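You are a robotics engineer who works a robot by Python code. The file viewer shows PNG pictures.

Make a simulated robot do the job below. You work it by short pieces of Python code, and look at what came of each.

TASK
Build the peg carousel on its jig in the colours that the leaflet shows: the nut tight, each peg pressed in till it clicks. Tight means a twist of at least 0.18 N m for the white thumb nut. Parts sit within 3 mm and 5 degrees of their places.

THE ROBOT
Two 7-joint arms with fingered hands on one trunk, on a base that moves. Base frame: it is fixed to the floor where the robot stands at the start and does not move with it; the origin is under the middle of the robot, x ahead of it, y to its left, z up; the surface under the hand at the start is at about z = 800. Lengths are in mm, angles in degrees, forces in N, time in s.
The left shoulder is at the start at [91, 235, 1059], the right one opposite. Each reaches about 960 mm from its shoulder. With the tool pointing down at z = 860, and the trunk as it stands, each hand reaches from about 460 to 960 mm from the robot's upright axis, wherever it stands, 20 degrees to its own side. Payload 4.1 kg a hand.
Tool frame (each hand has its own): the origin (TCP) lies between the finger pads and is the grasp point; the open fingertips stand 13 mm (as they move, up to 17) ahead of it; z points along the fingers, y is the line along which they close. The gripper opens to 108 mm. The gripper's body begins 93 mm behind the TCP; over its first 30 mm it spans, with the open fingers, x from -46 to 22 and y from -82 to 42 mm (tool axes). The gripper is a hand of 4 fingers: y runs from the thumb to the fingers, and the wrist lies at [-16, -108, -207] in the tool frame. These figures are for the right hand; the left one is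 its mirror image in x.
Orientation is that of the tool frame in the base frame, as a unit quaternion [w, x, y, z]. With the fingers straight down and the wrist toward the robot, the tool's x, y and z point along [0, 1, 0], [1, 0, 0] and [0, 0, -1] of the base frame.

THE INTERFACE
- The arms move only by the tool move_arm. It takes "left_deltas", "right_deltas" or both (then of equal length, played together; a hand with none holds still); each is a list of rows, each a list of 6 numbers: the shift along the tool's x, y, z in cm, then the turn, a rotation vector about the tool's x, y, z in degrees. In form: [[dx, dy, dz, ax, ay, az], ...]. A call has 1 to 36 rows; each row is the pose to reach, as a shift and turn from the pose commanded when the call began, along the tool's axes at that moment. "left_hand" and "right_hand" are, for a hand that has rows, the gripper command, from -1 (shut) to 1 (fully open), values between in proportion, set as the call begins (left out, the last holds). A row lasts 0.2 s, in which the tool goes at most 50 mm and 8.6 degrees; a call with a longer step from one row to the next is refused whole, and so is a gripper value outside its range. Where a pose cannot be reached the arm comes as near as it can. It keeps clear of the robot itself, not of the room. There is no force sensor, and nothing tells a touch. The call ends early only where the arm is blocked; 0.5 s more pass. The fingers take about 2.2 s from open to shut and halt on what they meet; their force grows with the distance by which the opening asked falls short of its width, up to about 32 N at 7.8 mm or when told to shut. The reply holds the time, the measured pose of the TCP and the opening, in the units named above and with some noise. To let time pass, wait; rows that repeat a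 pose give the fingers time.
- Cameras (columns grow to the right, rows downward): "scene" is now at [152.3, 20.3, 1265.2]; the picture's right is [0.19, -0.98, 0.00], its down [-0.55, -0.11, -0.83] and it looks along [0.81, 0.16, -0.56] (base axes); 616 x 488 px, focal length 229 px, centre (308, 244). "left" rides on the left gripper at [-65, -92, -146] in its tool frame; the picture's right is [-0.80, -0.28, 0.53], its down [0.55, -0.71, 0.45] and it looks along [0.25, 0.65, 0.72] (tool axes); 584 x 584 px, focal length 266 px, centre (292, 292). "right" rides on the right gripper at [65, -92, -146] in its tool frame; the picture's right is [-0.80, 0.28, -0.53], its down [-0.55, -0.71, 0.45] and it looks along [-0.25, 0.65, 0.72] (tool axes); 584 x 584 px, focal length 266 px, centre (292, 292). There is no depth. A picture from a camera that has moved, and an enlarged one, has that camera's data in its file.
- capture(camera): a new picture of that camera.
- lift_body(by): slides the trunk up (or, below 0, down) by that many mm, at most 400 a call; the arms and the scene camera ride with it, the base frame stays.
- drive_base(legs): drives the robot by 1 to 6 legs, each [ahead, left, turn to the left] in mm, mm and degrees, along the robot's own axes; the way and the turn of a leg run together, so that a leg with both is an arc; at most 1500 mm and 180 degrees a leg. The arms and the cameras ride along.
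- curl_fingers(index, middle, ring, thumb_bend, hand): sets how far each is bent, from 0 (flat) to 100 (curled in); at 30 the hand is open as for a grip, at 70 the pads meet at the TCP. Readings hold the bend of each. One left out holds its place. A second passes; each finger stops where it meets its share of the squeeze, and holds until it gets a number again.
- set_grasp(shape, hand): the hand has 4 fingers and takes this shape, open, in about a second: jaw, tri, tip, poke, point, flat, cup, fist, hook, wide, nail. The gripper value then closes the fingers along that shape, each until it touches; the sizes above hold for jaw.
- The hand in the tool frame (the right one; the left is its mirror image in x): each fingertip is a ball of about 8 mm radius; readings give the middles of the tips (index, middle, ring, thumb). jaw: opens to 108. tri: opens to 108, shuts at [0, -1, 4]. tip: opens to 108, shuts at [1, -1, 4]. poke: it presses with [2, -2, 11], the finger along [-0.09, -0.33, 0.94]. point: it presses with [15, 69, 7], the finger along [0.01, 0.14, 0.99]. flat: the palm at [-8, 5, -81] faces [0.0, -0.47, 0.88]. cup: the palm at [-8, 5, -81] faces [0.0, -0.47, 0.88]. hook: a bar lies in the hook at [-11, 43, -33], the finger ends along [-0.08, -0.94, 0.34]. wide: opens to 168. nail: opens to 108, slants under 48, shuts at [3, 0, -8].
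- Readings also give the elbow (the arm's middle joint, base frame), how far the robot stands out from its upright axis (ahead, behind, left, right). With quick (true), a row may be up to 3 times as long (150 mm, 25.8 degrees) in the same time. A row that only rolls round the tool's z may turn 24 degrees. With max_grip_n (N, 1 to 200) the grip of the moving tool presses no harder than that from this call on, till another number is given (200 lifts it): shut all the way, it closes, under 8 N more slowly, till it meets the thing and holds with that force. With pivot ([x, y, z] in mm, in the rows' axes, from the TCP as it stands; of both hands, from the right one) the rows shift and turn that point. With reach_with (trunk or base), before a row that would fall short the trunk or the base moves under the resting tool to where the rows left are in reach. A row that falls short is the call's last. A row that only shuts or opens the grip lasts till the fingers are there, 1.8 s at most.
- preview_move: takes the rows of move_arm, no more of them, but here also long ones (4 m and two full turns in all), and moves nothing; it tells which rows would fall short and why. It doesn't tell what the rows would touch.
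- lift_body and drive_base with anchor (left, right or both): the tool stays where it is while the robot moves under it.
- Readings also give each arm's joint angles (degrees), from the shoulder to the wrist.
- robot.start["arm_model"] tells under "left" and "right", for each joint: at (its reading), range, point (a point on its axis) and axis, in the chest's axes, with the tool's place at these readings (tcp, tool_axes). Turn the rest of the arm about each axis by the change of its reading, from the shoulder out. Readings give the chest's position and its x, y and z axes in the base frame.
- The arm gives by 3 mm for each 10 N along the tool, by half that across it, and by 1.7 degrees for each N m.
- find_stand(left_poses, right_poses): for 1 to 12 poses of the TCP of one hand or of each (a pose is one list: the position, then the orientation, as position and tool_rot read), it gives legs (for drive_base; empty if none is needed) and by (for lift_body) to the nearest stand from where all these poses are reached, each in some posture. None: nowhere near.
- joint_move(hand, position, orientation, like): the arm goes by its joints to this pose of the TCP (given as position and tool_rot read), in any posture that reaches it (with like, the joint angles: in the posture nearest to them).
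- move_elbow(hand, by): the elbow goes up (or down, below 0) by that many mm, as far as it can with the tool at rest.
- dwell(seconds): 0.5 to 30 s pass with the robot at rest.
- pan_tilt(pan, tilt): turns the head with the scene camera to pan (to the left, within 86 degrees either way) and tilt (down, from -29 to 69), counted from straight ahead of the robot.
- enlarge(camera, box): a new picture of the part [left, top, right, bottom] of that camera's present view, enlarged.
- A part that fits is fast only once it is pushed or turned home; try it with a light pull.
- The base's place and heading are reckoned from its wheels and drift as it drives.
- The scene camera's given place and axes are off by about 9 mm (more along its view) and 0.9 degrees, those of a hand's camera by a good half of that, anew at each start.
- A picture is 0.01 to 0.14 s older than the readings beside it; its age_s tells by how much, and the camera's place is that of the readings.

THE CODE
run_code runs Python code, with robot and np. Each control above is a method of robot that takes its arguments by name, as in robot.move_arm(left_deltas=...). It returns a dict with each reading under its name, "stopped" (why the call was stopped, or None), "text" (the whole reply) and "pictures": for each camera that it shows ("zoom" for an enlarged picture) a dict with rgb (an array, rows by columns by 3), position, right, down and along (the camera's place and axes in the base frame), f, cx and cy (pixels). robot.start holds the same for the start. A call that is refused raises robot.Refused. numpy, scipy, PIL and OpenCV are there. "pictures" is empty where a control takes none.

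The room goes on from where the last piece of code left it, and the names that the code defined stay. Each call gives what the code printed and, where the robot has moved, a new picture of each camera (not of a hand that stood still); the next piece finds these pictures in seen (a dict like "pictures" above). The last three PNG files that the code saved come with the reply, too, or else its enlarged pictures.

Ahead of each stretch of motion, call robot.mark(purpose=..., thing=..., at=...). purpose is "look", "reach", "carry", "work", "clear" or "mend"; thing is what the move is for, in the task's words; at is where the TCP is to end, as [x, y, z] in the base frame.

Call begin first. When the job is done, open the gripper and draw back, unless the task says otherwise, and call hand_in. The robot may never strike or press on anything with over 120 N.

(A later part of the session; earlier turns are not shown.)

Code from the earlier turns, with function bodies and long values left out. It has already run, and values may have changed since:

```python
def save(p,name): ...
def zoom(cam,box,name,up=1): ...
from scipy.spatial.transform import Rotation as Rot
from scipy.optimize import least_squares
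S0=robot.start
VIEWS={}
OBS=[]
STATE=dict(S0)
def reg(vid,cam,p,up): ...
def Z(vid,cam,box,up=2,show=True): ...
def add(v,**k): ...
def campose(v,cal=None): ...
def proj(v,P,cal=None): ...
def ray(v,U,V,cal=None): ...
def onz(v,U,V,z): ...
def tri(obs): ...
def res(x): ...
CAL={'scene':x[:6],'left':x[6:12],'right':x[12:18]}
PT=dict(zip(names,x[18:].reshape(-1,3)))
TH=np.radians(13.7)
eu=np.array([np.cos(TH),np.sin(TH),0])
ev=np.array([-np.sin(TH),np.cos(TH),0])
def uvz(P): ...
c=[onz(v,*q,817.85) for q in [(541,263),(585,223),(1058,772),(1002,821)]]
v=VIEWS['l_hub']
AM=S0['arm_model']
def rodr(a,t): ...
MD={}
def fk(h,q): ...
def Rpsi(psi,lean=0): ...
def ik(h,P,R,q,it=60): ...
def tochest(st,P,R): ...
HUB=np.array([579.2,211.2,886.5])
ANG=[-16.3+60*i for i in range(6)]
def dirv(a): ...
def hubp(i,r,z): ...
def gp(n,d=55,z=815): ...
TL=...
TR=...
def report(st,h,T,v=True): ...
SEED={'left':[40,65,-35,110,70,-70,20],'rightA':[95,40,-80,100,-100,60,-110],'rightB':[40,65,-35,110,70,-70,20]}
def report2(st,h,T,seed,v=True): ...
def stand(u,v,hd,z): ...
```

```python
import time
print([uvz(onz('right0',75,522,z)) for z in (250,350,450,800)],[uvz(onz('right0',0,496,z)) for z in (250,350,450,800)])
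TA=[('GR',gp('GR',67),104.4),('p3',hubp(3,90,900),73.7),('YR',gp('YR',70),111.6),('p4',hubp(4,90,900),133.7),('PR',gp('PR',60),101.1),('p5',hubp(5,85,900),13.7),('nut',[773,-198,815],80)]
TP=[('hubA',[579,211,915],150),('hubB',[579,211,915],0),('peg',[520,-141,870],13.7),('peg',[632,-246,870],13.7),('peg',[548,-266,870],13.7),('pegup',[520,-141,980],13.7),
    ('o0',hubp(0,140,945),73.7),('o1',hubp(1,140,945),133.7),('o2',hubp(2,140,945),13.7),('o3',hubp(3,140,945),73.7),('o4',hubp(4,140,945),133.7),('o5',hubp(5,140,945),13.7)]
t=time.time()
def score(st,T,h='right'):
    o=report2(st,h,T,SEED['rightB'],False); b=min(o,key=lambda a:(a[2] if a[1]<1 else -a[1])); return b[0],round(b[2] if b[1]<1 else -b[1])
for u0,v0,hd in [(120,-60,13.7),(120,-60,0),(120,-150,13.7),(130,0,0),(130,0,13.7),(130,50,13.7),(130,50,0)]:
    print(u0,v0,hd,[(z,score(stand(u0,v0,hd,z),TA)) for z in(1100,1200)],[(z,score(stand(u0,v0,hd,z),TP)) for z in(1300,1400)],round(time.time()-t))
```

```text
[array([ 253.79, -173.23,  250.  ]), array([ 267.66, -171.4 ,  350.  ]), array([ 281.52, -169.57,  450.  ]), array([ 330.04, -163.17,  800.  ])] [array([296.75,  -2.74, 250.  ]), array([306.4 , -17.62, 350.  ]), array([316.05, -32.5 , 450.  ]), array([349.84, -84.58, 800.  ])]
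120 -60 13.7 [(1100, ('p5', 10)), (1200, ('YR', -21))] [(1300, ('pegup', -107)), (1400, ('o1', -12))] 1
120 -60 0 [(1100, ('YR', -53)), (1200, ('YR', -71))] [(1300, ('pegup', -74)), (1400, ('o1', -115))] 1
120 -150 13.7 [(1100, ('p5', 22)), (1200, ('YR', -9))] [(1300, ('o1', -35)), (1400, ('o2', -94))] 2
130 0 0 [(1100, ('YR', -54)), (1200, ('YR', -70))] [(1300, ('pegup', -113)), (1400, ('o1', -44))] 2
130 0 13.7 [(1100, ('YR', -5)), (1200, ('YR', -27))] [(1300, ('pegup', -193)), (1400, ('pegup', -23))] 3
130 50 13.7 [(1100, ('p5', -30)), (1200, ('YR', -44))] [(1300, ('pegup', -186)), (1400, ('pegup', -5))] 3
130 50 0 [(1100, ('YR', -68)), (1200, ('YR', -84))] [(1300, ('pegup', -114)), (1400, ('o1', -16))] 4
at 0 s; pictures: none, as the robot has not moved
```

```python
def upd(r):
    global STATE
    STATE.update({k:v for k,v in r.items() if k not in('pictures','text')}); return r
def q2R(q): return Rot.from_quat([q[1],q[2],q[3],q[0]]).as_matrix()
def meas(h,st=None):
    st=st or STATE; return np.array(st[h+'_position'],float),q2R(st[h+'_tool_rot'])
def psi_of(R): return np.degrees(np.arctan2(R[1,1]-R[0,0],R[0,1]+R[1,0]))
CMD={h:[meas(h)[0],Rpsi(0)] for h in('left','right')}
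PSI={'left':0.,'right':0.}
def gv(w): return float(np.clip(w/54-1,-1,1))
def curve(pts,rad):
    pts=[np.array(p,float) for p in pts]; out=[pts[0]]
    for i in range(1,len(pts)-1):
        a,b,c=pts[i-1],pts[i],pts[i+1]; la,lc=np.linalg.norm(a-b),np.linalg.norm(c-b)
        ra=min(rad,la*(0.5 if i>1 else 0.7)); rc=min(rad,lc*(0.5 if i<len(pts)-2 else 0.7))
        p=b+(a-b)*ra/max(la,1e-9); q=b+(c-b)*rc/max(lc,1e-9)
        for t in np.linspace(0,1,12): out.append((1-t)**2*p+2*t*(1-t)*b+t*t*q)
    out.append(pts[-1]); out=np.array(out)
    s=np.r_[0,np.cumsum(np.linalg.norm(np.diff(out,axis=0),axis=1))]
    return out,s
def plan(h,pts,psi=None,R1=None,v=38,w=7.5,rad=50,turn=(0,1),acc=12,nmin=1):
    """poses from the commanded pose through pts; the turn runs over the share `turn` of the way"""
    p0,R0=CMD[h]; a0=PSI[h]
    if psi is None: psi=a0
    Rz=lambda a:Rot.from_euler('z',a,degrees=True).as_matrix()
    if R1 is None: R1=Rpsi(psi)
    extra=Rot.from_matrix((Rz(psi-a0)@R0).T@R1).as_rotvec()
    out,s=curve([p0]+list(pts),rad); L=s[-1]
    t=np.linspace(0,1,600); P=np.array([np.interp(t*L,s,out[:,k]) for k in range(3)]).T
    f=np.clip((t-turn[0])/(turn[1]-turn[0]),0,1); f=0.5*f+0.5*(3*f*f-2*f**3)
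    ang=np.hypot(psi-a0,np.degrees(np.linalg.norm(extra)))
    ds=np.maximum(L/599/v,np.diff(f)*ang/w)+1e-9; S=np.r_[0,np.cumsum(ds)]; T=S[-1]
    na=min(v/acc,np.sqrt(T*v/acc))          # rows for speeding up
    pk=na/(v/acc); N=max(nmin,int(np.ceil(T/pk+na-1e-6)))
    tt=np.linspace(0,T/pk+na,N+1)[1:]; TT=T/pk+na
    ss=np.where(tt<na,pk*tt**2/(2*na),np.where(tt>TT-na,T-pk*(TT-tt)**2/(2*na),pk*(tt-na/2)))
    poses=[]
    for x in ss:
        ff=np.interp(x,S,f); p=np.array([np.interp(x,S,P[:,k]) for k in range(3)])
        poses.append((p,Rz((psi-a0)*ff)@R0@Rot.from_rotvec(extra*ff).as_matrix()))
    return poses,psi
def rows_of(h,poses):
    p0,R0=CMD[h]
    return [[float(a) for a in np.r_[R0.T@(p-p0)/10,np.degrees(Rot.from_matrix(R0.T@R).as_rotvec())]] for p,R in poses]
def status(h):
    p,R=meas(h); e=np.degrees(Rot.from_matrix(R@CMD[h][1].T).as_rotvec())
    print(h,'t %.1f'%STATE['clock'],'at',p,'off',p-CMD[h][0],'rot off',e,'w',STATE[h+'_gripper_width'],'q',np.round(STATE[h+'_joint angles']),'stop',STATE['stopped'])
def run(plans,grip={},quiet=False,**kw):
    n=max(len(pl[0]) for pl in plans.values()); k=0; r=None
    while k<n:
        m=min(36,n-k); a={}; last={}
        for h,(poses,psi) in plans.items():
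            seg=[poses[min(i,len(poses)-1)] for i in range(k,k+m)]; a[h+'_deltas']=rows_of(h,seg); last[h]=seg[-1]
            if h in grip and k==0: a[h+'_hand']=grip[h]
        r=upd(robot.move_arm(**a,**kw))
        for h in plans: CMD[h]=[last[h][0].copy(),last[h][1].copy()]
        k+=m
        if r['stopped']: print('STOPPED',r['text']); break
    for h in plans:
        PSI[h]=plans[h][1]
        if not quiet: status(h)
    return r
def go(h,pts,psi=None,grip=None,max_grip_n=None,quiet=False,**kw):
    ex={} if max_grip_n is None else dict(max_grip_n=max_grip_n)
    return run({h:plan(h,pts,psi,**kw)},{} if grip is None else {h:grip},quiet,**ex)
def prev(h,pl):
    poses=pl[0]; st=int(np.ceil(len(poses)/36)); poses=poses[::-1][::st][::-1]
    print(len(pl[0]),'rows;',robot.preview_move(**{h+'_deltas':rows_of(h,poses)})['text'])
def mark(p,t,at): robot.mark(purpose=p,thing=t,at=[float(round(a,1)) for a in at])
def armpt(n,d,z):
    a=PT[n+'s2']-PT[n+'s1']; a[2]=0; a/=np.linalg.norm(a); return np.r_[(PT[n+'s1']+a*(d-67))[:2],z]
G=armpt('YL',19,915); print(G,uvz(G))
pl=plan('left',[G+[0,0,70],G],-75.8,turn=(0,0.85)); prev('left',pl)
mark('reach','yellow arm',armpt('YL',19,820))
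r=upd(robot.set_grasp(shape='tri',hand='left')); print(r['text'])
r=run({'left':pl},{'left':gv(32)}); print(r['text'])
```

```text
[475.7  383.82 915.  ] [553.07 260.23 915.  ]
15 rows; every row is in reach
left fingertips at the last pose, as now bent (base frame): [[481.0, 321.0, 912.0], [500.0, 325.0, 912.0], [517.0, 329.0, 916.0], [467.0, 443.0, 914.0]]
clock: 0.9
left_position: [566.6, 384.1, 1183.2]
left_tool_rot: [0.0, 0.707, 0.707, -0.001]
left_gripper_width: 105.5
left_shape: tri
left_bend: [30.0, 30.0, 94.0, 31.0]
left_fingertips: [[-9.6, 61.0, 4.1], [9.3, 62.3, 4.5], [26.8, -7.8, -57.3], [6.8, -61.0, 1.5]]
left_joint angles: [74.3, 76.8, -17.8, 110.0, 85.1, -110.4, 45.6]
left_elbow: [295.0, 552.7, 1129.5]
right_position: [511.9, -119.6, 1125.9]
right_tool_rot: [0.0, 0.707, 0.707, -0.002]
right_gripper_width: 107.9
right_shape: jaw
right_bend: [30.0, 30.0, 30.0, 30.0]
right_fingertips: [[9.1, 61.4, 4.6], [-10.8, 62.3, 3.9], [-28.2, 61.8, -0.3], [-6.4, -61.3, 1.9]]
right_joint angles: [98.9, 59.5, -44.9, 108.1, -96.5, 107.3, -112.8]
right_elbow: [383.3, -443.6, 1205.5]
trunk travel left (down, up): [-550.0, 390.0]
robot x, y, heading: [4.3, 4.0, 0.0]
stands out: [649.0, 289.0, 636.0, 518.0]
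chest position: [3.6, 1.6, 1043.6]
chest axes: [[1.0, 0.0, -0.0038], [0.0, 1.0, -0.0008], [0.0038, 0.0008, 1.0]]
head pan, tilt: [11.2, 33.9]
left t 5.1 at [475.1 382.3 915.9] off [-0.6  -1.52  0.9 ] rot off [-0.1  -0.13  0.05] w 31.8 q [ 19.  79.   7. 121. 116. -86. -32.] stop None
clock: 5.1
left_position: [475.1, 382.3, 915.9]
left_tool_rot: [0.001, 0.992, 0.124, 0.001]
left_gripper_width: 31.8
left_shape: tri
left_bend: [58.0, 58.0, 95.0, 59.0]
left_fingertips: [[-8.7, 23.9, 4.4], [9.6, 23.1, 4.6], [26.6, -7.5, -60.2], [1.6, -24.2, 2.4]]
left_joint angles: [19.2, 79.0, 7.3, 120.8, 116.0, -86.0, -32.5]
left_elbow: [164.2, 607.7, 993.1]
right_position: [511.4, -119.1, 1125.5]
right_tool_rot: [0.0, 0.707, 0.707, -0.002]
right_gripper_width: 107.9
right_shape: jaw
right_bend: [30.0, 30.0, 30.0, 30.0]
right_fingertips: [[9.1, 61.4, 4.6], [-10.8, 62.3, 3.9], [-28.2, 61.8, -0.3], [-6.4, -61.3, 1.9]]
right_joint angles: [99.0, 59.4, -44.9, 108.0, -96.5, 107.3, -112.8]
right_elbow: [382.5, -440.8, 1201.2]
left joints allow a turn about the tool's z of: [160.0, -190.0]
trunk travel left (down, up): [-550.0, 390.0]
robot x, y, heading: [4.3, 4.0, 0.0]
stands out: [592.0, 289.0, 689.0, 518.0]
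chest position: [3.6, 1.7, 1043.7]
chest axes: [[1.0, 0.0, -0.0033], [0.0, 1.0, -0.0011], [0.0033, 0.0011, 1.0]]
head pan, tilt: [11.2, 33.9]
at 5 s; pictures: scene, left
```

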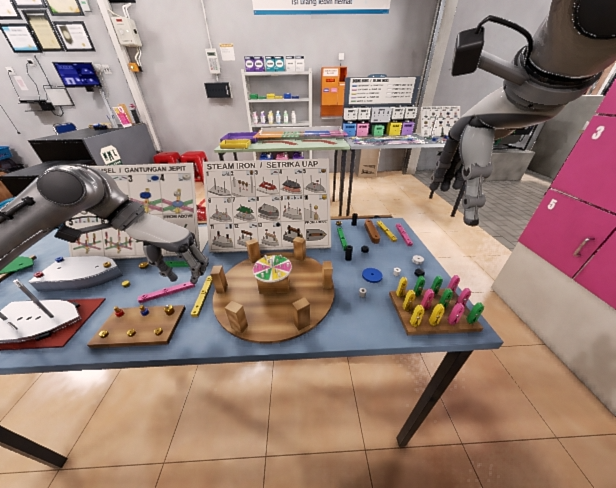

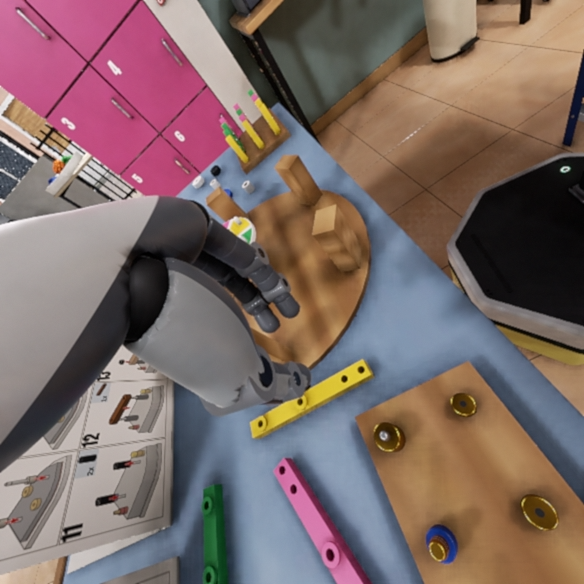

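```python
rs=[robot.capture(camera='left') for i in range(8)]
print(rs[0].keys()); print(rs[0]['text'])
print(np.array([np.r_[r['pictures']['left']['position'],r['pictures']['left']['along']*100] for r in rs]))
Z('l1_a','left',[240,335,390,485])
Z('l1_b','left',[190,440,350,584])
Z('s1_hand','scene',[130,190,250,330])
print(VIEWS['l1_a']['pos'],VIEWS['l1_b']['pos'])
```

```text
dict_keys(['stopped', 'text', 'taken', 'pictures'])
taken
[[ 387.6   456.2  1063.9    40.51  -56.74  -71.7 ]
 [ 387.6   456.2  1063.9    40.51  -56.74  -71.7 ]
 [ 387.6   456.2  1063.9    40.51  -56.74  -71.7 ]
 [ 387.6   456.2  1063.9    40.51  -56.74  -71.7 ]
 [ 387.6   456.2  1063.9    40.51  -56.74  -71.7 ]
 [ 387.6   456.2  1063.9    40.51  -56.74  -71.7 ]
 [ 387.6   456.2  1063.9    40.51  -56.74  -71.7 ]
 [ 387.6   456.2  1063.9    40.51  -56.74  -71.7 ]]
[ 387.6  456.2 1063.9] [ 387.6  456.2 1063.9]
at 5 s; pictures: l1_a.png, l1_b.png, s1_hand.png
```

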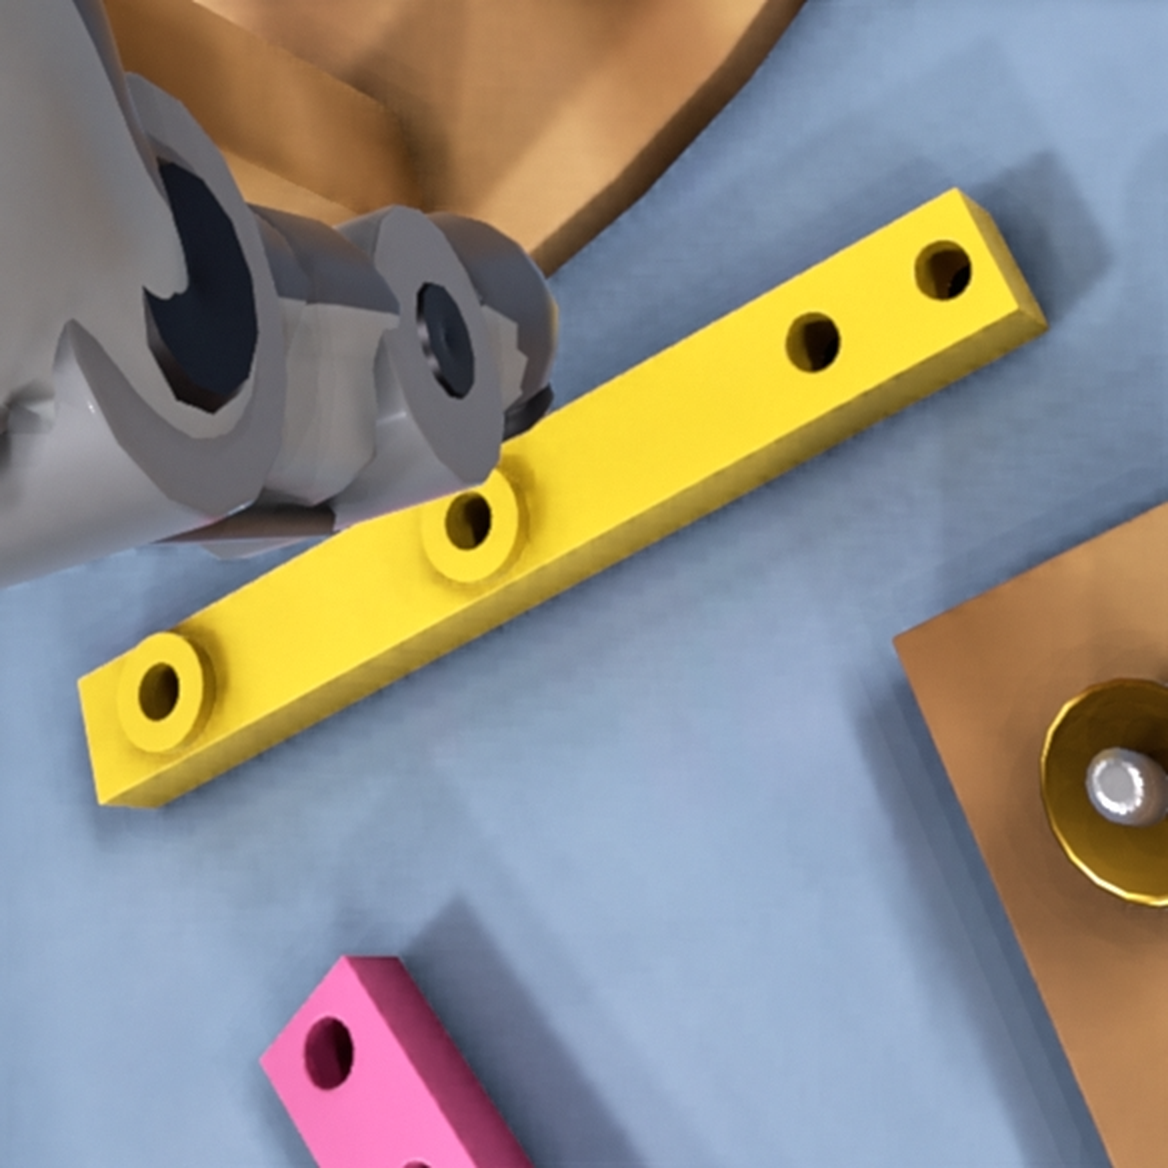

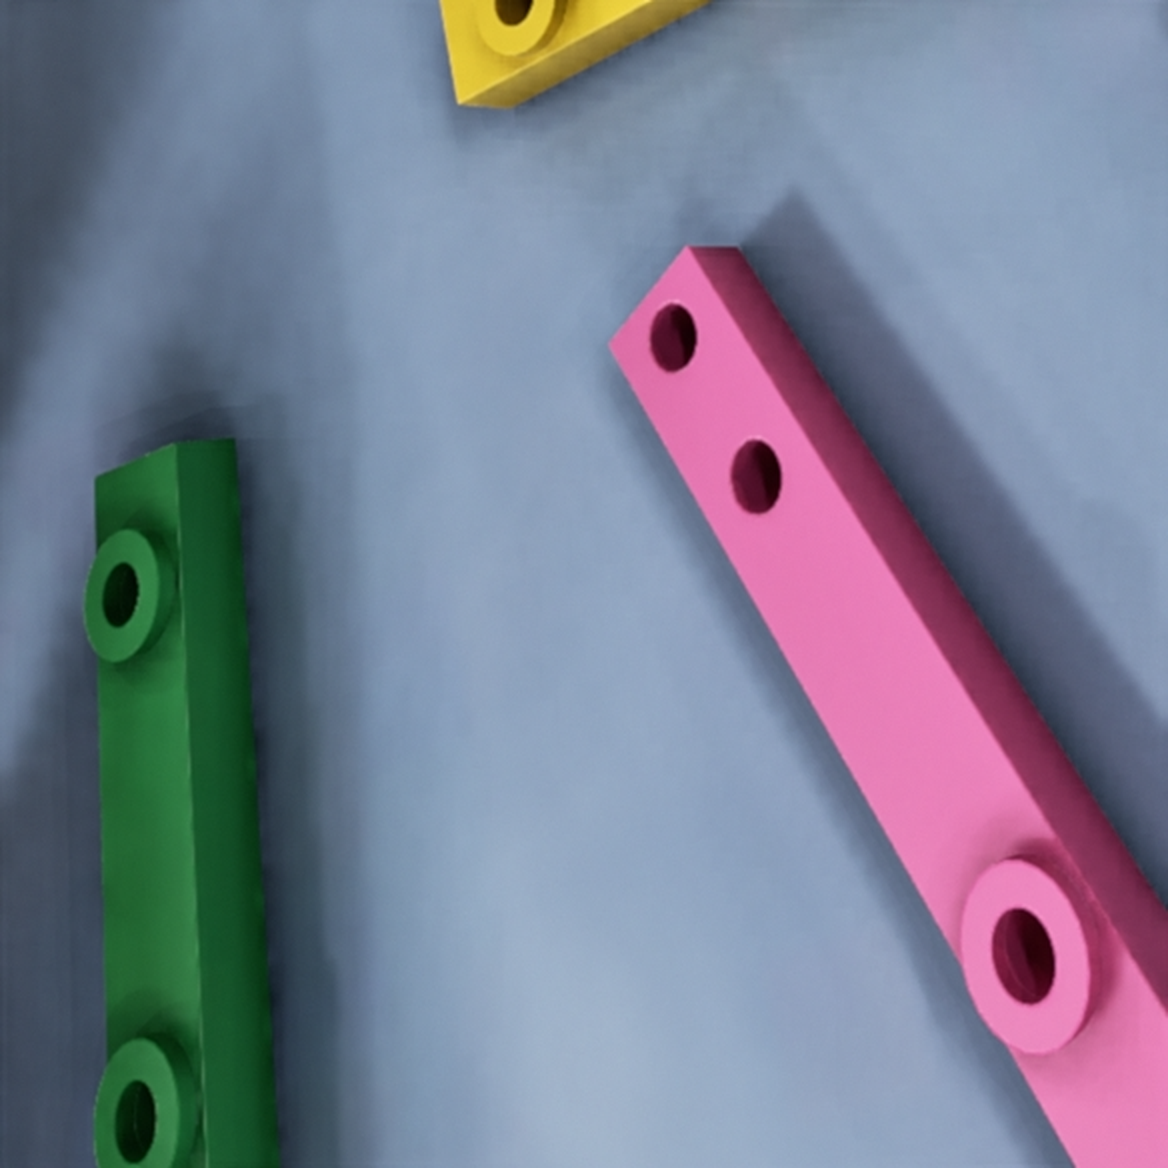

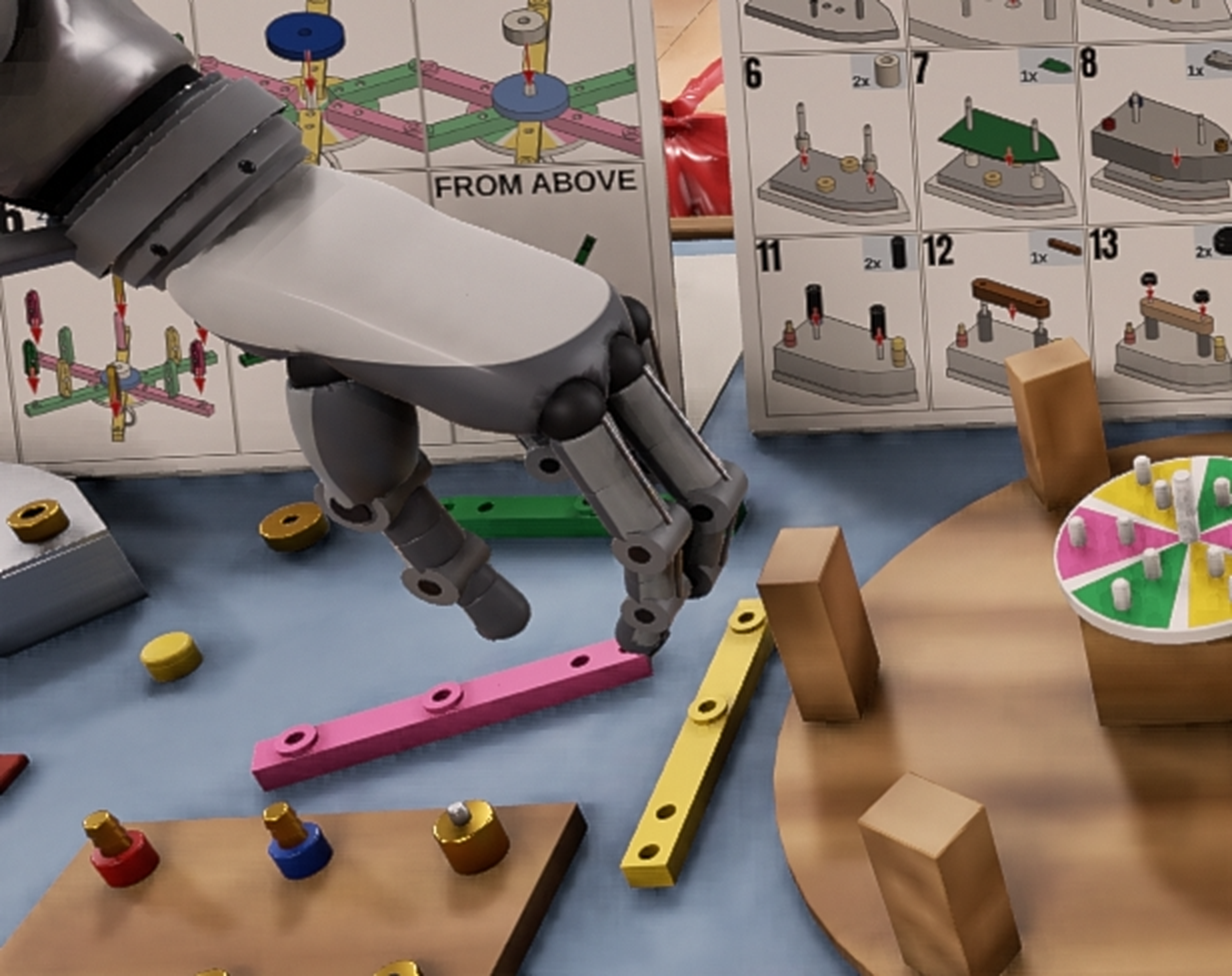

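```python
from scipy import ndimage as ndi
def circ(P,r,n=36,N=None):
    t=np.linspace(0,2*np.pi,n,endpoint=False)
    if N is None: N=np.eye(3)
    return np.asarray(P)+r*(np.cos(t)[:,None]*N[:,0]+np.sin(t)[:,None]*N[:,1])
def hole(vid,U,V,P,r=3.5,dark=True):
    """refine a hole's middle from a guess; P only gives the outline's shape"""
    v=VIEWS[vid]; up=v['up']; g=v['rgb'].astype(float).max(2)
    E=proj(v,circ(P,r))-proj(v,P); c=np.array([U,V],float); ts=np.linspace(0.45,1.6,60)
    for it in range(3):
        pts=[]
        for e in E:
            q=(c+ts[:,None]*e)/up-0.5
            pr=ndi.map_coordinates(g,[q[:,1],q[:,0]],order=1,mode='nearest')
            d=np.gradient(ndi.gaussian_filter1d(pr,1.5))*(1 if dark else -1); k=int(np.argmax(d[3:-3]))+3
            w=np.clip(d[max(k-5,0):k+6]-0.4*d[k],0,None); pts.append((ts[max(k-5,0):k+6]@w)/max(w.sum(),1e-9))
        pts=np.array(pts); th=np.linspace(0,2*np.pi,len(E),endpoint=False)
        A=np.c_[np.ones_like(th),np.cos(th),np.sin(th)]; w=np.ones(len(th))
        for j in range(5):
            co=np.linalg.lstsq(A*w[:,None],pts*w,rcond=None)[0]; rr=pts-A@co; w=1/np.sqrt(1+(rr/0.03)**2)
        c=c+co[1]*(E[0]-E[len(E)//2])/2+co[2]*(E[len(E)//4]-E[3*len(E)//4])/2
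    return c,co[0]*r,np.median(np.abs(rr))
def inview(vid,P,m=25):
    v=VIEWS[vid]; q=proj(v,P); H,W=v['rgb'].shape[:2]; return m<q[0]<W*v['up']-m and m<q[1]<H*v['up']-m
add('l1_a',YLh1=(943,270),YLh2=(813,343),YLs1=(468,521),YLs2=(158,691),PLh1=(329,1053))
add('l1_b',PLh1=(673,337),PLh2=(756,476),PLs1=(1024,956),GLs2=(120,595),GLs1=(136,1122))
for i,(v,n,U,V) in enumerate(OBS):
    if n[0] in 'GPY' and n in PT:
        c,r,e=hole(v,U,V,PT[n]); 
        if v.startswith('l1') or np.hypot(*(c-[U,V]))>1.5: print(v,n,c-[U,V],round(r,2),round(e,3))
        OBS[i]=(v,n,*c)
Z('l1_c','left',[180,135,370,325])
p,R=meas('left'); print(R.T@(VIEWS['l1_a']['pos']-p), R.T@VIEWS['l1_a']['R'])
p,R=meas('left',S0); print(R.T@(VIEWS['l_l']['pos']-p), R.T@VIEWS['l_l']['R'])
```

```text
s_l PLs2 [-2.17  0.14] 3.26 0.029
s_r YRs1 [ 0.52 -1.48] 2.71 0.082
l_r PRs2 [-0.4  -1.47] 3.18 0.039
l1_a YLh1 [-0.38  0.36] 3.5 0.006
l1_a YLh2 [-0.5  -0.74] 3.51 0.008
l1_a YLs1 [0.21 0.14] 3.37 0.009
l1_a YLs2 [0.93 0.82] 3.38 0.011
l1_a PLh1 [-0.35  0.3 ] 3.52 0.008
l1_b PLh1 [0.14 0.76] 3.51 0.009
l1_b PLh2 [0.2  1.02] 3.53 0.009
l1_b PLs1 [-0.71 -0.08] 3.49 0.008
l1_b GLs2 [ 0.42 -0.17] 3.4 0.01
l1_b GLs1 [-0.69 -0.05] 3.43 0.015
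[ -66.36  -92.83 -148.32] [[-0.8   0.55  0.25]
 [-0.28 -0.71  0.65]
 [ 0.53  0.45  0.72]]
[ -64.79  -91.81 -145.86] [[-0.8   0.55  0.25]
 [-0.28 -0.71  0.65]
 [ 0.53  0.45  0.72]]
at 5 s; pictures: l1_c.png
```

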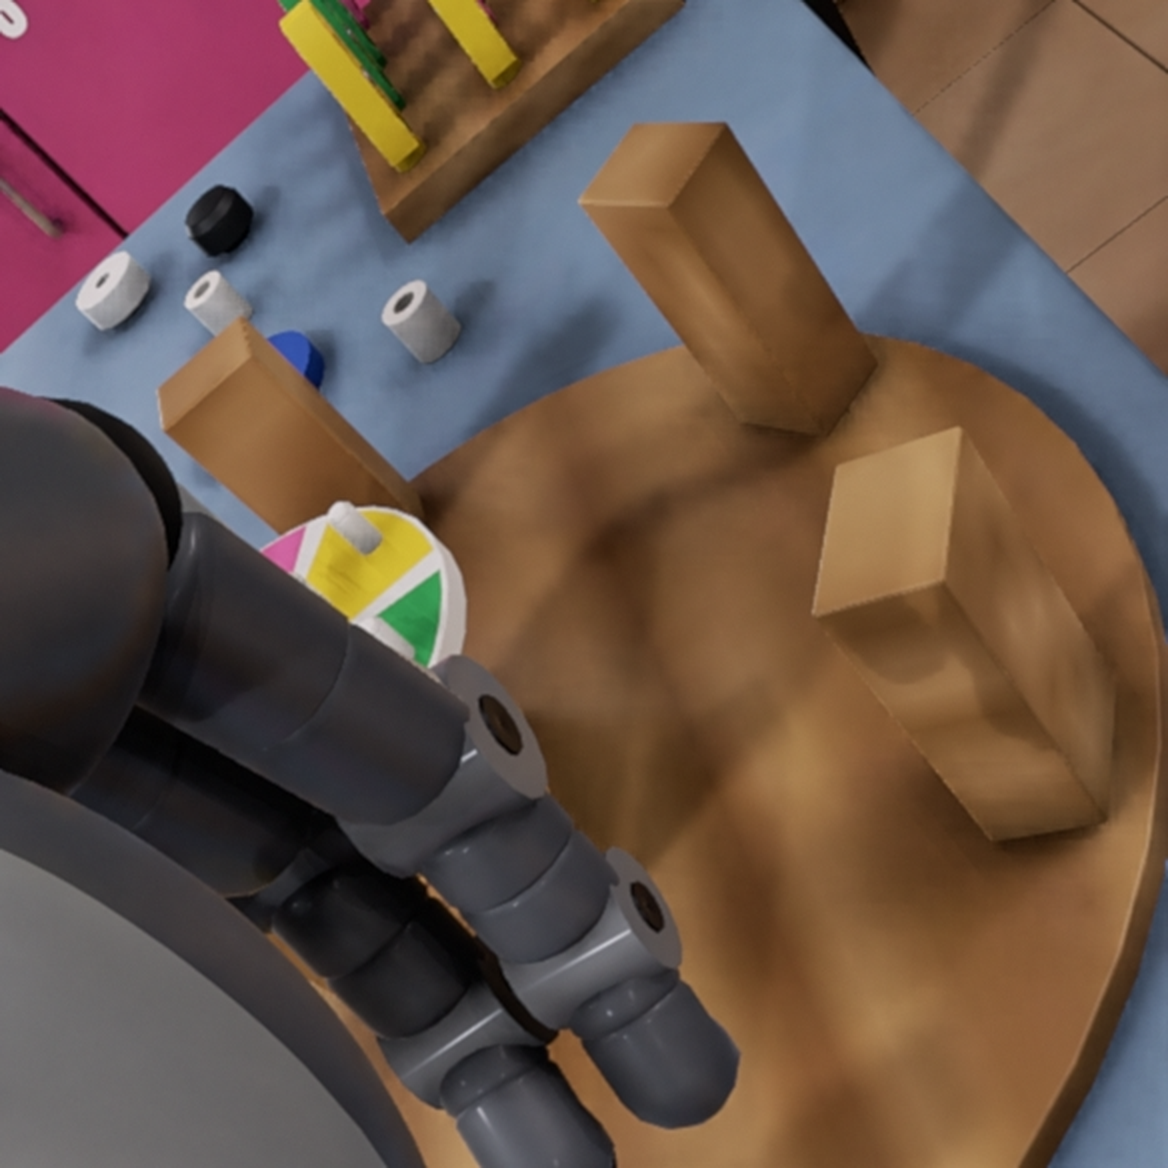

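```python
print(seen['left']['position'], seen['left']['along'].tolist(), seen['scene']['position'],seen['scene']['along'].tolist(),S0['pictures']['scene']['along'].tolist())
print(open('now.json').read()[:1500])
r=upd(robot.dwell(seconds=0.5)); status('left'); status('right')
c=robot.capture(camera='left')['pictures']['left']; p,R=meas('left'); print(c['position'],c['along'].tolist(),R.T@(c['position']-p))
c=robot.capture(camera='right')['pictures']['right']; p,R=meas('right'); print(c['position'],c['along'].tolist(),R.T@(c['position']-p))
```

```text
[ 387.6  456.2 1063.9] [0.4051, -0.5674, -0.717] [ 151.7   20.7 1264.3] [0.8127, 0.1604, -0.5602] [0.8124, 0.1605, -0.5605]
{"scene": "pics/030_scene", "right": "pics/030_right", "left": "pics/030_left"}
left t 5.6 at [475.1 382.4 916. ] off [-0.6  -1.42  1.  ] rot off [-0.1  -0.13  0.05] w 31.8 q [ 19.  79.   7. 121. 116. -86. -32.] stop None
right t 5.6 at [ 511.5 -119.1 1125.5] off [ 0.   0.2 -0.1] rot off [-0.16  0.16  0.  ] w 107.9 q [  99.   59.  -45.  108.  -96.  107. -113.] stop None
[ 387.7  456.2 1063.9] [0.405, -0.5675, -0.717] [ -66.29  -92.71 -148.22]
[ 418.9  -53.3 1272.1] [0.6488, -0.2508, -0.7184] [  65.39  -93.01 -146.52]
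at 6 s; pictures: scene
```

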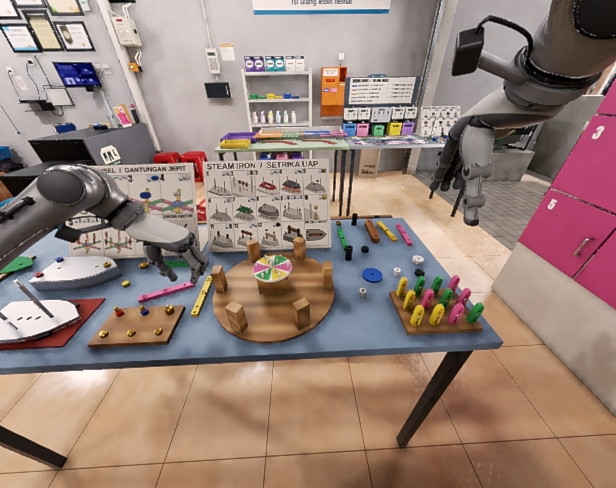

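```python
add('s_jig',b4a=(762,629),b4b=(863,576),b4c=(911,630),b4d=(807,684),b3a=(188,663),b3b=(248,604),b3c=(343,644),b3d=(284,708))
for n,U,V in [(o[1],o[2],o[3]) for o in OBS if o[0]=='s_jig' and o[1][:2] in('b3','b4')]: PT[n]=onz('s_jig',U,V,886.5)
for q in [(582,201),(636,124),(724,123),(670,206),(814,613),(837,464),(960,428),(944,581)]:
    P=onz('l1_c',*q,886.5); n=min(PT,key=lambda n:np.linalg.norm(PT[n]-P)); print(n,P-PT[n]); add('l1_c',**{n:q})
add('l1_c',nut=(102,280),w1=(200,292),w2=(402,300))
MOUNT={}
for h in('left','right'):
    p,R=meas(h,S0); v=VIEWS[h+'0']; MOUNT[h]=(R.T@(v['pos']-p),R.T@v['R'])
HYP='A'
def given(v):
    if HYP=='B' and v['cam']!='scene':
        p,R=meas(v['cam'],v['st']); return p+R@MOUNT[v['cam']][0],R@MOUNT[v['cam']][1]
    return v['pos'],v['R']
def campose(v,cal=None):
    e=(cal or CAL)[v['cam']]; p,R=given(v)
    return p+R@e[:3], R@Rot.from_rotvec(np.radians(e[3:6])).as_matrix()
def grp_of(n):
    if n[0]=='p' and n[1].isdigit(): return 'pin'
    if n[0] in 'GPY' and n[1] in 'LR' and n[2] in 'hs': return n[2]
    if n[0]=='b' and n[1].isdigit(): return 'post'
    return None
def bundle(apply=True,show=2.5):
    global CAL
    cnt={}
    for o in OBS: cnt[o[1]]=cnt.get(o[1],0)+1
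    names=sorted(n for n in cnt if cnt[n]>=2 or (grp_of(n) and n in PT)); idx={n:i for i,n in enumerate(names)}
    X0=np.array([PT[n] if n in PT else tri([(o[0],o[2],o[3]) for o in OBS if o[1]==n]) for n in names])
    byv={}
    for o in OBS:
        if o[1] in idx: byv.setdefault(o[0],[]).append(o)
    byv={v:(np.array([idx[o[1]] for o in L]),np.array([o[2:] for o in L],float),np.array([0.8 if grp_of(o[1]) in('h','s') else 1.3 for o in L])) for v,L in byv.items()}
    G={}
    for n in names:
        if grp_of(n): G.setdefault(grp_of(n),[]).append(idx[n])
    def res(x):
        cal={'scene':x[:6],'left':x[6:12],'right':x[12:18]}; P=x[18:].reshape(-1,3)
        r=[((proj(v,P[i],cal)-uv)/s[:,None]).ravel() for v,(i,uv,s) in byv.items()]
        r+=[x[:6]/[5,5,8,.55,.55,.55],x[6:12]/[3,3,4,.3,.3,.3],x[12:18]/[3,3,4,.3,.3,.3]]
        for g in G.values(): r.append((P[g,2]-P[g,2].mean())/0.15)
        return np.concatenate(r)
    sol=least_squares(res,np.r_[CAL['scene'],CAL['left'],CAL['right'],X0.ravel()],loss='soft_l1',f_scale=2); x=sol.x
    sd=np.sqrt(np.diag(np.linalg.pinv(sol.jac.T@sol.jac)))
    print(HYP,'cost',round(sol.cost,1),'n',len(sol.fun)-len(x)); print(np.c_[x[:18].reshape(3,6),sd[:18].reshape(3,6)])
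    P=x[18:].reshape(-1,3); print({g:round(P[G[g],2].mean(),2) for g in G})
    cal={'scene':x[:6],'left':x[6:12],'right':x[12:18]}
    for v,(i,uv,s) in byv.items():
        e=proj(v,P[i],cal)-uv
        for k in np.where(np.hypot(*e.T)>show)[0]: print('  ',v,names[i[k]],e[k])
    if apply:
        CAL=cal; PT.update(dict(zip(names,P)))
HYP='B'; bundle(False,4)
HYP='A'; bundle(True,4)
for n in ('YLh1','YLs2','stud'): print(n,PT[n])
```

```text
b4b [ 2.03 -1.75  0.  ]
b4c [ 1.76 -1.91  0.  ]
b4d [ 2.14 -1.92  0.  ]
b4a [ 2.46 -0.25  0.  ]
b3b [ 2.4  -0.38  0.  ]
b3c [ 1.55 -0.97  0.  ]
b3d [1.36 0.18 0.  ]
b3a [1.27 0.44 0.  ]
B cost 47.8 n 172
[[ -4.23 -10.33  -6.55  -0.65  -0.49   0.66   1.57   2.2    1.79   0.05   0.16   0.11]
 [  1.34   1.17   2.56   0.16   0.07  -0.06   1.38   1.22   1.91   0.1    0.09   0.13]
 [  2.98   0.92   4.01  -0.25  -0.11  -0.02   1.68   1.62   2.25   0.13   0.11   0.15]]
{'s': np.float64(820.59), 'h': np.float64(817.5), 'post': np.float64(886.56), 'pin': np.float64(897.02)}
   s_jig b0b [-6.28  1.87]
   s_jig b2c [-6.32 -0.71]
A cost 50.1 n 172
[[ -8.6  -12.69  -2.23  -0.63  -0.49   0.68   1.58   2.27   1.8    0.05   0.16   0.11]
 [ -0.83   2.05   4.5    0.14   0.15  -0.06   1.41   1.24   1.95   0.1    0.1    0.14]
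 [ -1.01  -3.4    3.54  -0.27  -0.17  -0.03   1.67   1.7    2.28   0.13   0.12   0.15]]
{'s': np.float64(825.29), 'h': np.float64(822.25), 'post': np.float64(890.17), 'pin': np.float64(900.7)}
   s_jig b0b [-6.49  2.02]
   s_jig b2c [-6.21 -0.35]
YLh1 [460.26 380.34 822.29]
YLs2 [572.79 408.89 825.29]
stud [580.86 214.04 919.78]
at 6 s; pictures: none, as the robot has not moved
```

```python
HYP='B'; bundle(True,9)
def ontool(vid,U,V,h,axis,val):
    p,R=meas(h,VIEWS[vid]['st']); c,d=ray(vid,U,V); c=R.T@(c-p); d=R.T@d; return c+d*(val-c[axis])/d[axis]
for n,q,x in [('iMCP',(573,407),-10),('mMCP',(620,360),10),('rMCP',(632,318),30),('iPIP',(638,553),-18),('iPIPout',(690,530),-9),('mPIPout',(748,485),10),('iDIP',(645,614),-16),('itip',(641,630),-8.7),('ttip',(502,612),1.6),('tIP',(427,586),-8),('tIPout',(402,585),-3),('tMP',(352,513),-12),('tout',(290,420),-10)]:
    print(n,ontool('s1_hand',*q,'left',0,x))
def height(vid,top,bot,ztop):
    P=onz(vid,*top,ztop); c,d=ray(vid,*bot); t=((P-c)[:2]@d[:2])/(d[:2]@d[:2]); return ztop-(c+t*d)[2]
zt=PT['YLh1'][2]
print(height('l1_b',(689,246),(738,247),zt),height('l1_b',(176,444),(235,438),zt),height('l1_a',(101,804),(158,807),zt),height('s_l',(885,662),(897,686),zt))
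for t in STATE['left_fingertips']:
    p,R=meas('left'); print(proj('l1_c',p+R@t),proj('l1_a',p+R@t),proj('s1_hand',p+R@t))
for n in('b2a','b2d','YLh1','YLh2','YLs2'): print(n,uvz(PT[n]))
```

```text
B cost 47.8 n 172
[[ -4.23 -10.33  -6.55  -0.65  -0.49   0.66   1.57   2.2    1.79   0.05   0.16   0.11]
 [  1.34   1.17   2.56   0.16   0.07  -0.06   1.38   1.22   1.91   0.1    0.09   0.13]
 [  2.98   0.92   4.01  -0.25  -0.11  -0.02   1.68   1.62   2.25   0.13   0.11   0.15]]
{'s': np.float64(820.59), 'h': np.float64(817.5), 'post': np.float64(886.56), 'pin': np.float64(897.02)}
iMCP [-10.    30.83 -90.88]
mMCP [ 10.    37.92 -93.53]
rMCP [ 30.    35.09 -95.89]
iPIP [-18.    37.55 -41.18]
iPIPout [ -9.    50.5  -41.95]
mPIPout [ 10.    63.12 -43.87]
iDIP [-16.    31.07 -14.39]
itip [-8.7  23.29 -0.99]
ttip [  1.6  -24.82  -2.43]
tIP [ -8.   -36.83 -23.36]
tIPout [ -3.   -48.18 -19.98]
tMP [-12.   -44.72 -56.99]
tout [-10.   -50.02 -90.63]
11.574105293608568 11.428639401512783 12.042355833111401 10.600002883560137
[ 693.11 1097.33] [ 410.71 -167.44] [647.49 641.69]
[ 574.9  1182.63] [260.98 -59.4 ] [664.47 603.8 ]
[  50.86 1302.29] [-402.78   92.16] [526.79 422.66]
[ 736.8  1507.35] [466.05 351.9 ] [508.67 622.44]
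b2a [629.21 223.25 886.57]
b2d [598.53 222.29 886.54]
YLh1 [536.04 259.25 817.53]
YLh2 [554.1  259.43 817.52]
YLs2 [653.37 260.32 820.59]
at 6 s; pictures: none, as the robot has not moved
```

```python
def adir(n):
    a=PT[n+'s2']-PT[n+'s1']; return np.degrees(np.arctan2(a[1],a[0]))
psi=adir('YL')-90; print(psi)
off=meas('left')[0]-CMD['left'][0]
G=armpt('YL',20,850)-off
go('left',[G],psi,R1=Rpsi(psi,-3),v=25)
Z('l2_a','left',[170,290,400,520])
Z('l2_b','left',[130,420,294,584])
```

```text
-75.7844781967006
left t 6.9 at [479.3 383.2 849.8] off [-0.32 -2.03  0.8 ] rot off [ 0.01 -0.09 -0.08] w 31.8 q [ 13.  74.   6. 120. 111. -82. -38.] stop None
at 7 s; pictures: scene, left, l2_a.png, l2_b.png
```

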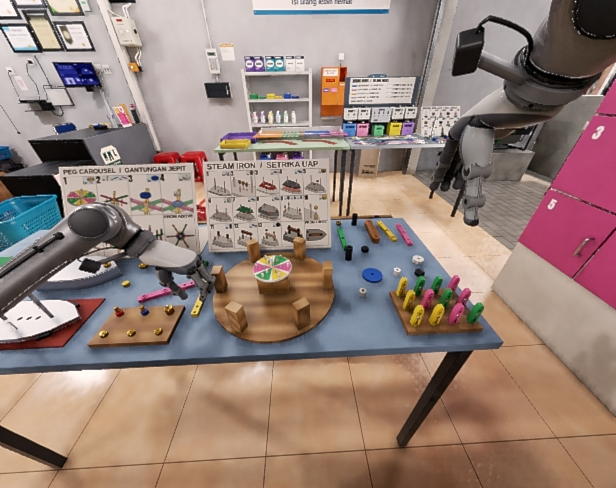

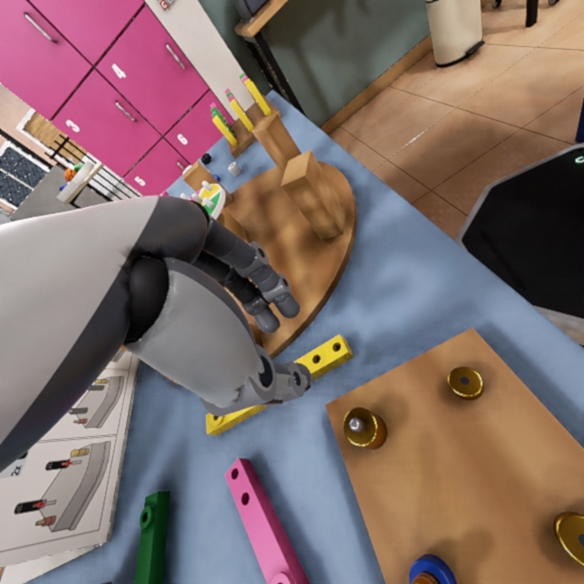

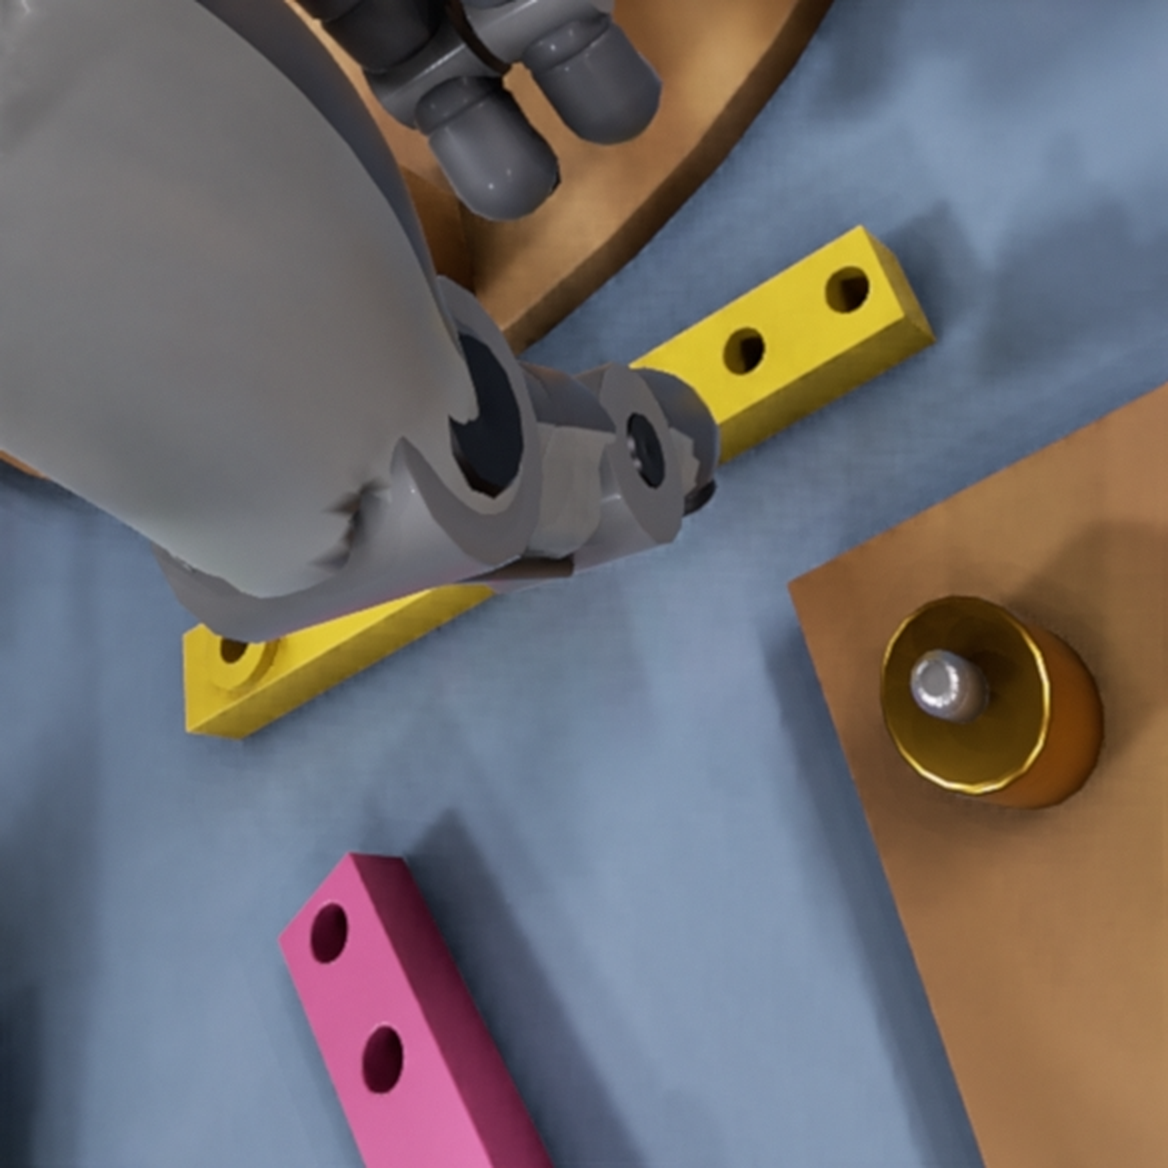

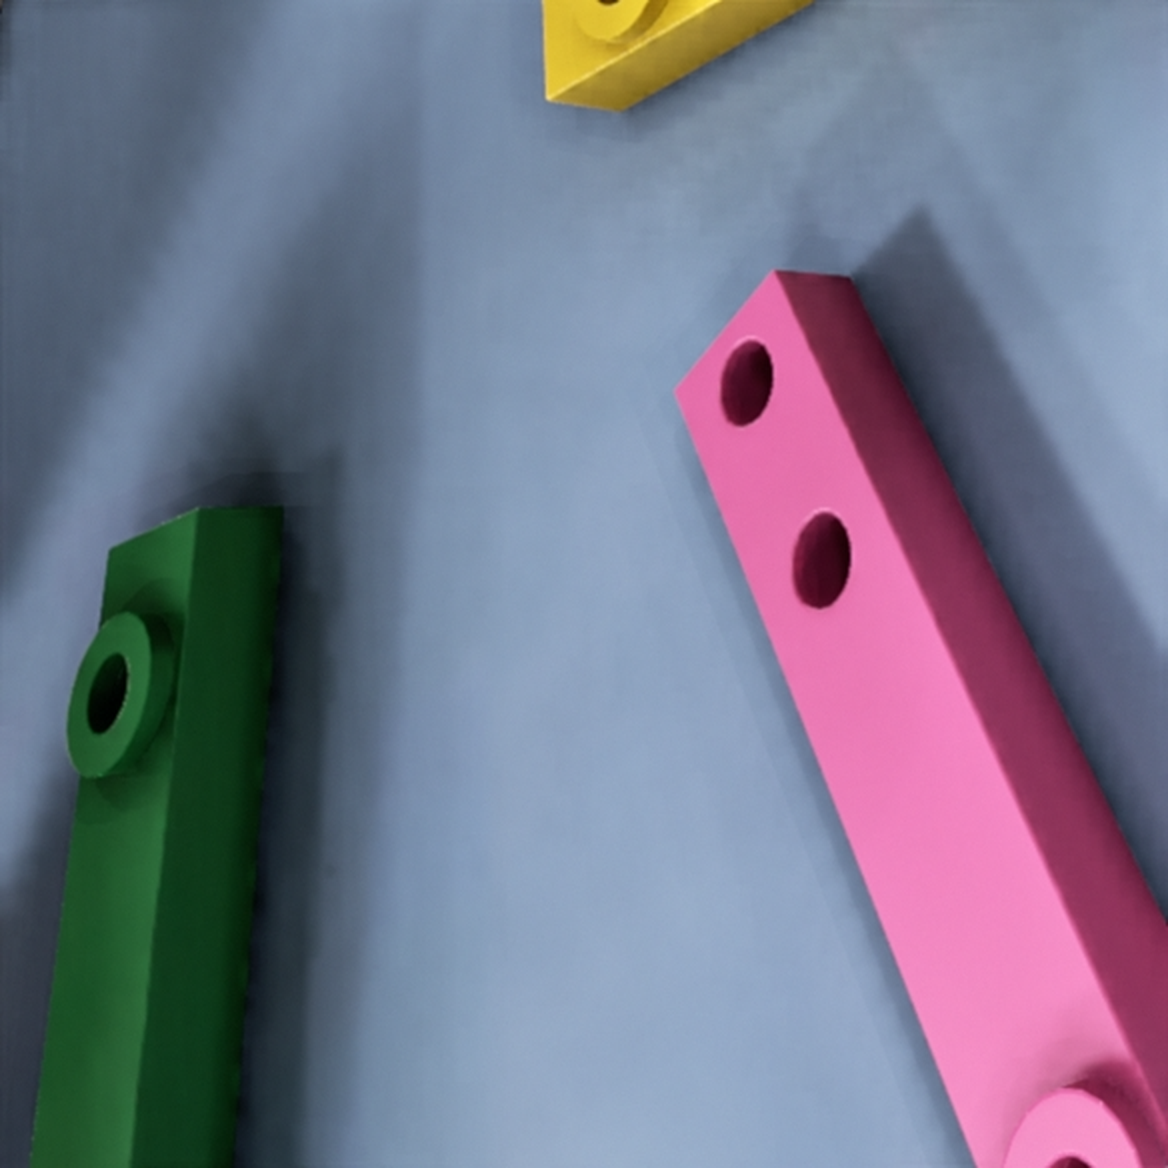

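```python
def addh(vid,**k):
    for n,q in k.items():
        c,r,e=hole(vid,*q,PT[n]); print(vid,n,c,'pred err',c-proj(vid,PT[n]),round(r,2),round(e,3)); add(vid,**{n:c})
addh('l2_a',YLh1=(847,290),YLh2=(744,351),PLh1=(329,933),PLh2=(383,1059))
addh('l2_b',PLh1=(747,382),PLh2=(822,559),GLs2=(108,693))
Z('l2_c','left',[180,125,360,305],show=False)
p,R=meas('left'); print(R.T@(VIEWS['l2_a']['pos']-p))
HYP='A'; bundle(False,2.5)
HYP='B'; bundle(True,2.5)
for t in STATE['left_fingertips']: print(proj('l2_a',p+R@t))
```

```text
l2_a YLh1 [846.88 289.64] pred err [ 4.3  -0.41] 3.47 0.008
l2_a YLh2 [743.54 350.93] pred err [ 3.99 -0.42] 3.46 0.013
l2_a PLh1 [329.07 933.29] pred err [3.53 0.43] 3.46 0.007
l2_a PLh2 [ 382.65 1060.13] pred err [3.82 0.77] 3.48 0.01
l2_b PLh1 [746.73 383.11] pred err [5.34 0.71] 3.49 0.006
l2_b PLh2 [821.65 560.8 ] pred err [5.52 1.  ] 3.52 0.006
l2_b GLs2 [107.56 693.58] pred err [3.51 0.93] 3.34 0.011
[ -66.32  -92.93 -148.29]
A cost 134.8 n 186
[[ -7.18 -17.32 -10.76  -0.73  -0.16   0.77   1.68   1.37   1.15   0.06   0.17   0.11]
 [ -5.29  -1.66   0.21   0.27   0.57  -0.04   0.78   0.97   0.99   0.11   0.1    0.14]
 [  5.63  -3.22  -3.12  -0.53   0.12   0.09   1.51   1.47   1.35   0.14   0.12   0.15]]
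{'s': np.float64(828.35), 'h': np.float64(825.13), 'post': np.float64(894.84), 'pin': np.float64(904.38)}
   s_jig b0b [-5.73  1.43]
   s_jig b0c [-0.86  2.67]
   s_jig b0d [3.69 0.7 ]
   s_jig b5d [ 3.3  -1.38]
   s_jig b2c [-7.81 -2.1 ]
   s_jig b3b [ 2.03 -1.54]
   l_l GLs1 [-3.45 -0.16]
   l_l PLs1 [-3.06  0.44]
   l_l YLh1 [2.78 0.5 ]
   l1_b GLs2 [ 1.77 -1.94]
   l2_a YLh1 [-3.84  1.28]
   l2_a YLh2 [-3.25  1.26]
B cost 63.5 n 186
[[ -3.83 -10.02  -7.85  -0.7   -0.37   0.67   1.54   1.27   1.02   0.05   0.15   0.11]
 [  0.93   1.12   3.35   0.2    0.24  -0.1    0.72   0.89   0.87   0.1    0.09   0.13]
 [  4.09   1.68   3.6   -0.37  -0.01  -0.03   1.4    1.38   1.24   0.13   0.11   0.14]]
{'s': np.float64(818.88), 'h': np.float64(815.76), 'post': np.float64(885.41), 'pin': np.float64(895.56)}
   s_jig b0b [-6.07  1.65]
   s_jig b0c [-1.11  2.92]
   s_jig b0d [3.4  0.93]
   s_jig b5d [ 3.17 -1.09]
   s_jig b2c [-6.9  -1.25]
[622.24 120.59]
[524.13 191.27]
[ 89.67 290.91]
[658.84 460.8 ]
at 7 s; pictures: 051_zoom.png
```

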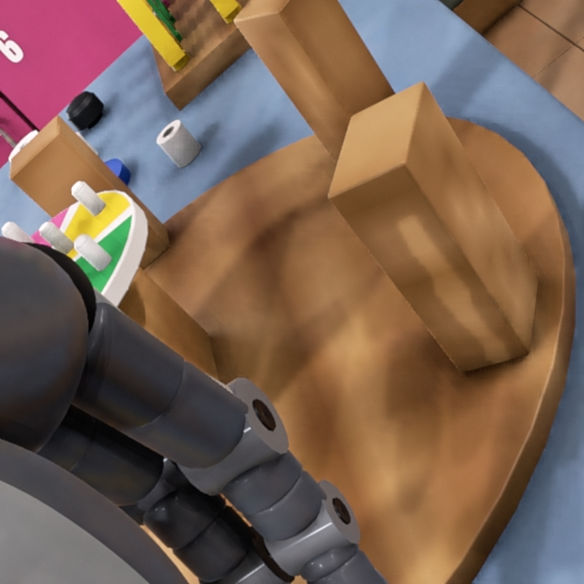

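```python
def chest(st):
    R=np.array(st['chest axes']).T; u,s,vt=np.linalg.svd(R); return np.array(st['chest position']),u@vt
p,R=chest(S0); v=VIEWS['scene0']; MOUNT['scene']=(R.T@(v['pos']-p),R.T@v['R'])
def given(v):
    p,R=chest(v['st']) if v['cam']=='scene' else meas(v['cam'],v['st'])
    return p+R@MOUNT[v['cam']][0],R@MOUNT[v['cam']][1]
def offs(h): return meas(h)[0]-CMD[h][0]
psi=adir('YL')-90
G=armpt('YL',20,813.5); print(G)
go('left',[G-offs('left')],psi,R1=Rpsi(psi,-3),v=12,acc=4)
print(STATE['left_fingertips'])
Z('s3','scene',[150,250,230,330])
```

```text
[479.37 383.02 813.5 ]
left t 8.8 at [479.7 383.6 813.8] off [ 0.01 -1.45  1.1 ] rot off [ 0.12 -0.07  0.08] w 31.9 q [ 10.  72.   4. 121. 107. -80. -40.] stop None
[[-8.7, 23.9, 4.4], [9.6, 23.1, 4.6], [26.6, -7.5, -60.2], [1.3, -22.8, 3.2]]
at 9 s; pictures: scene, left, s3.png
```

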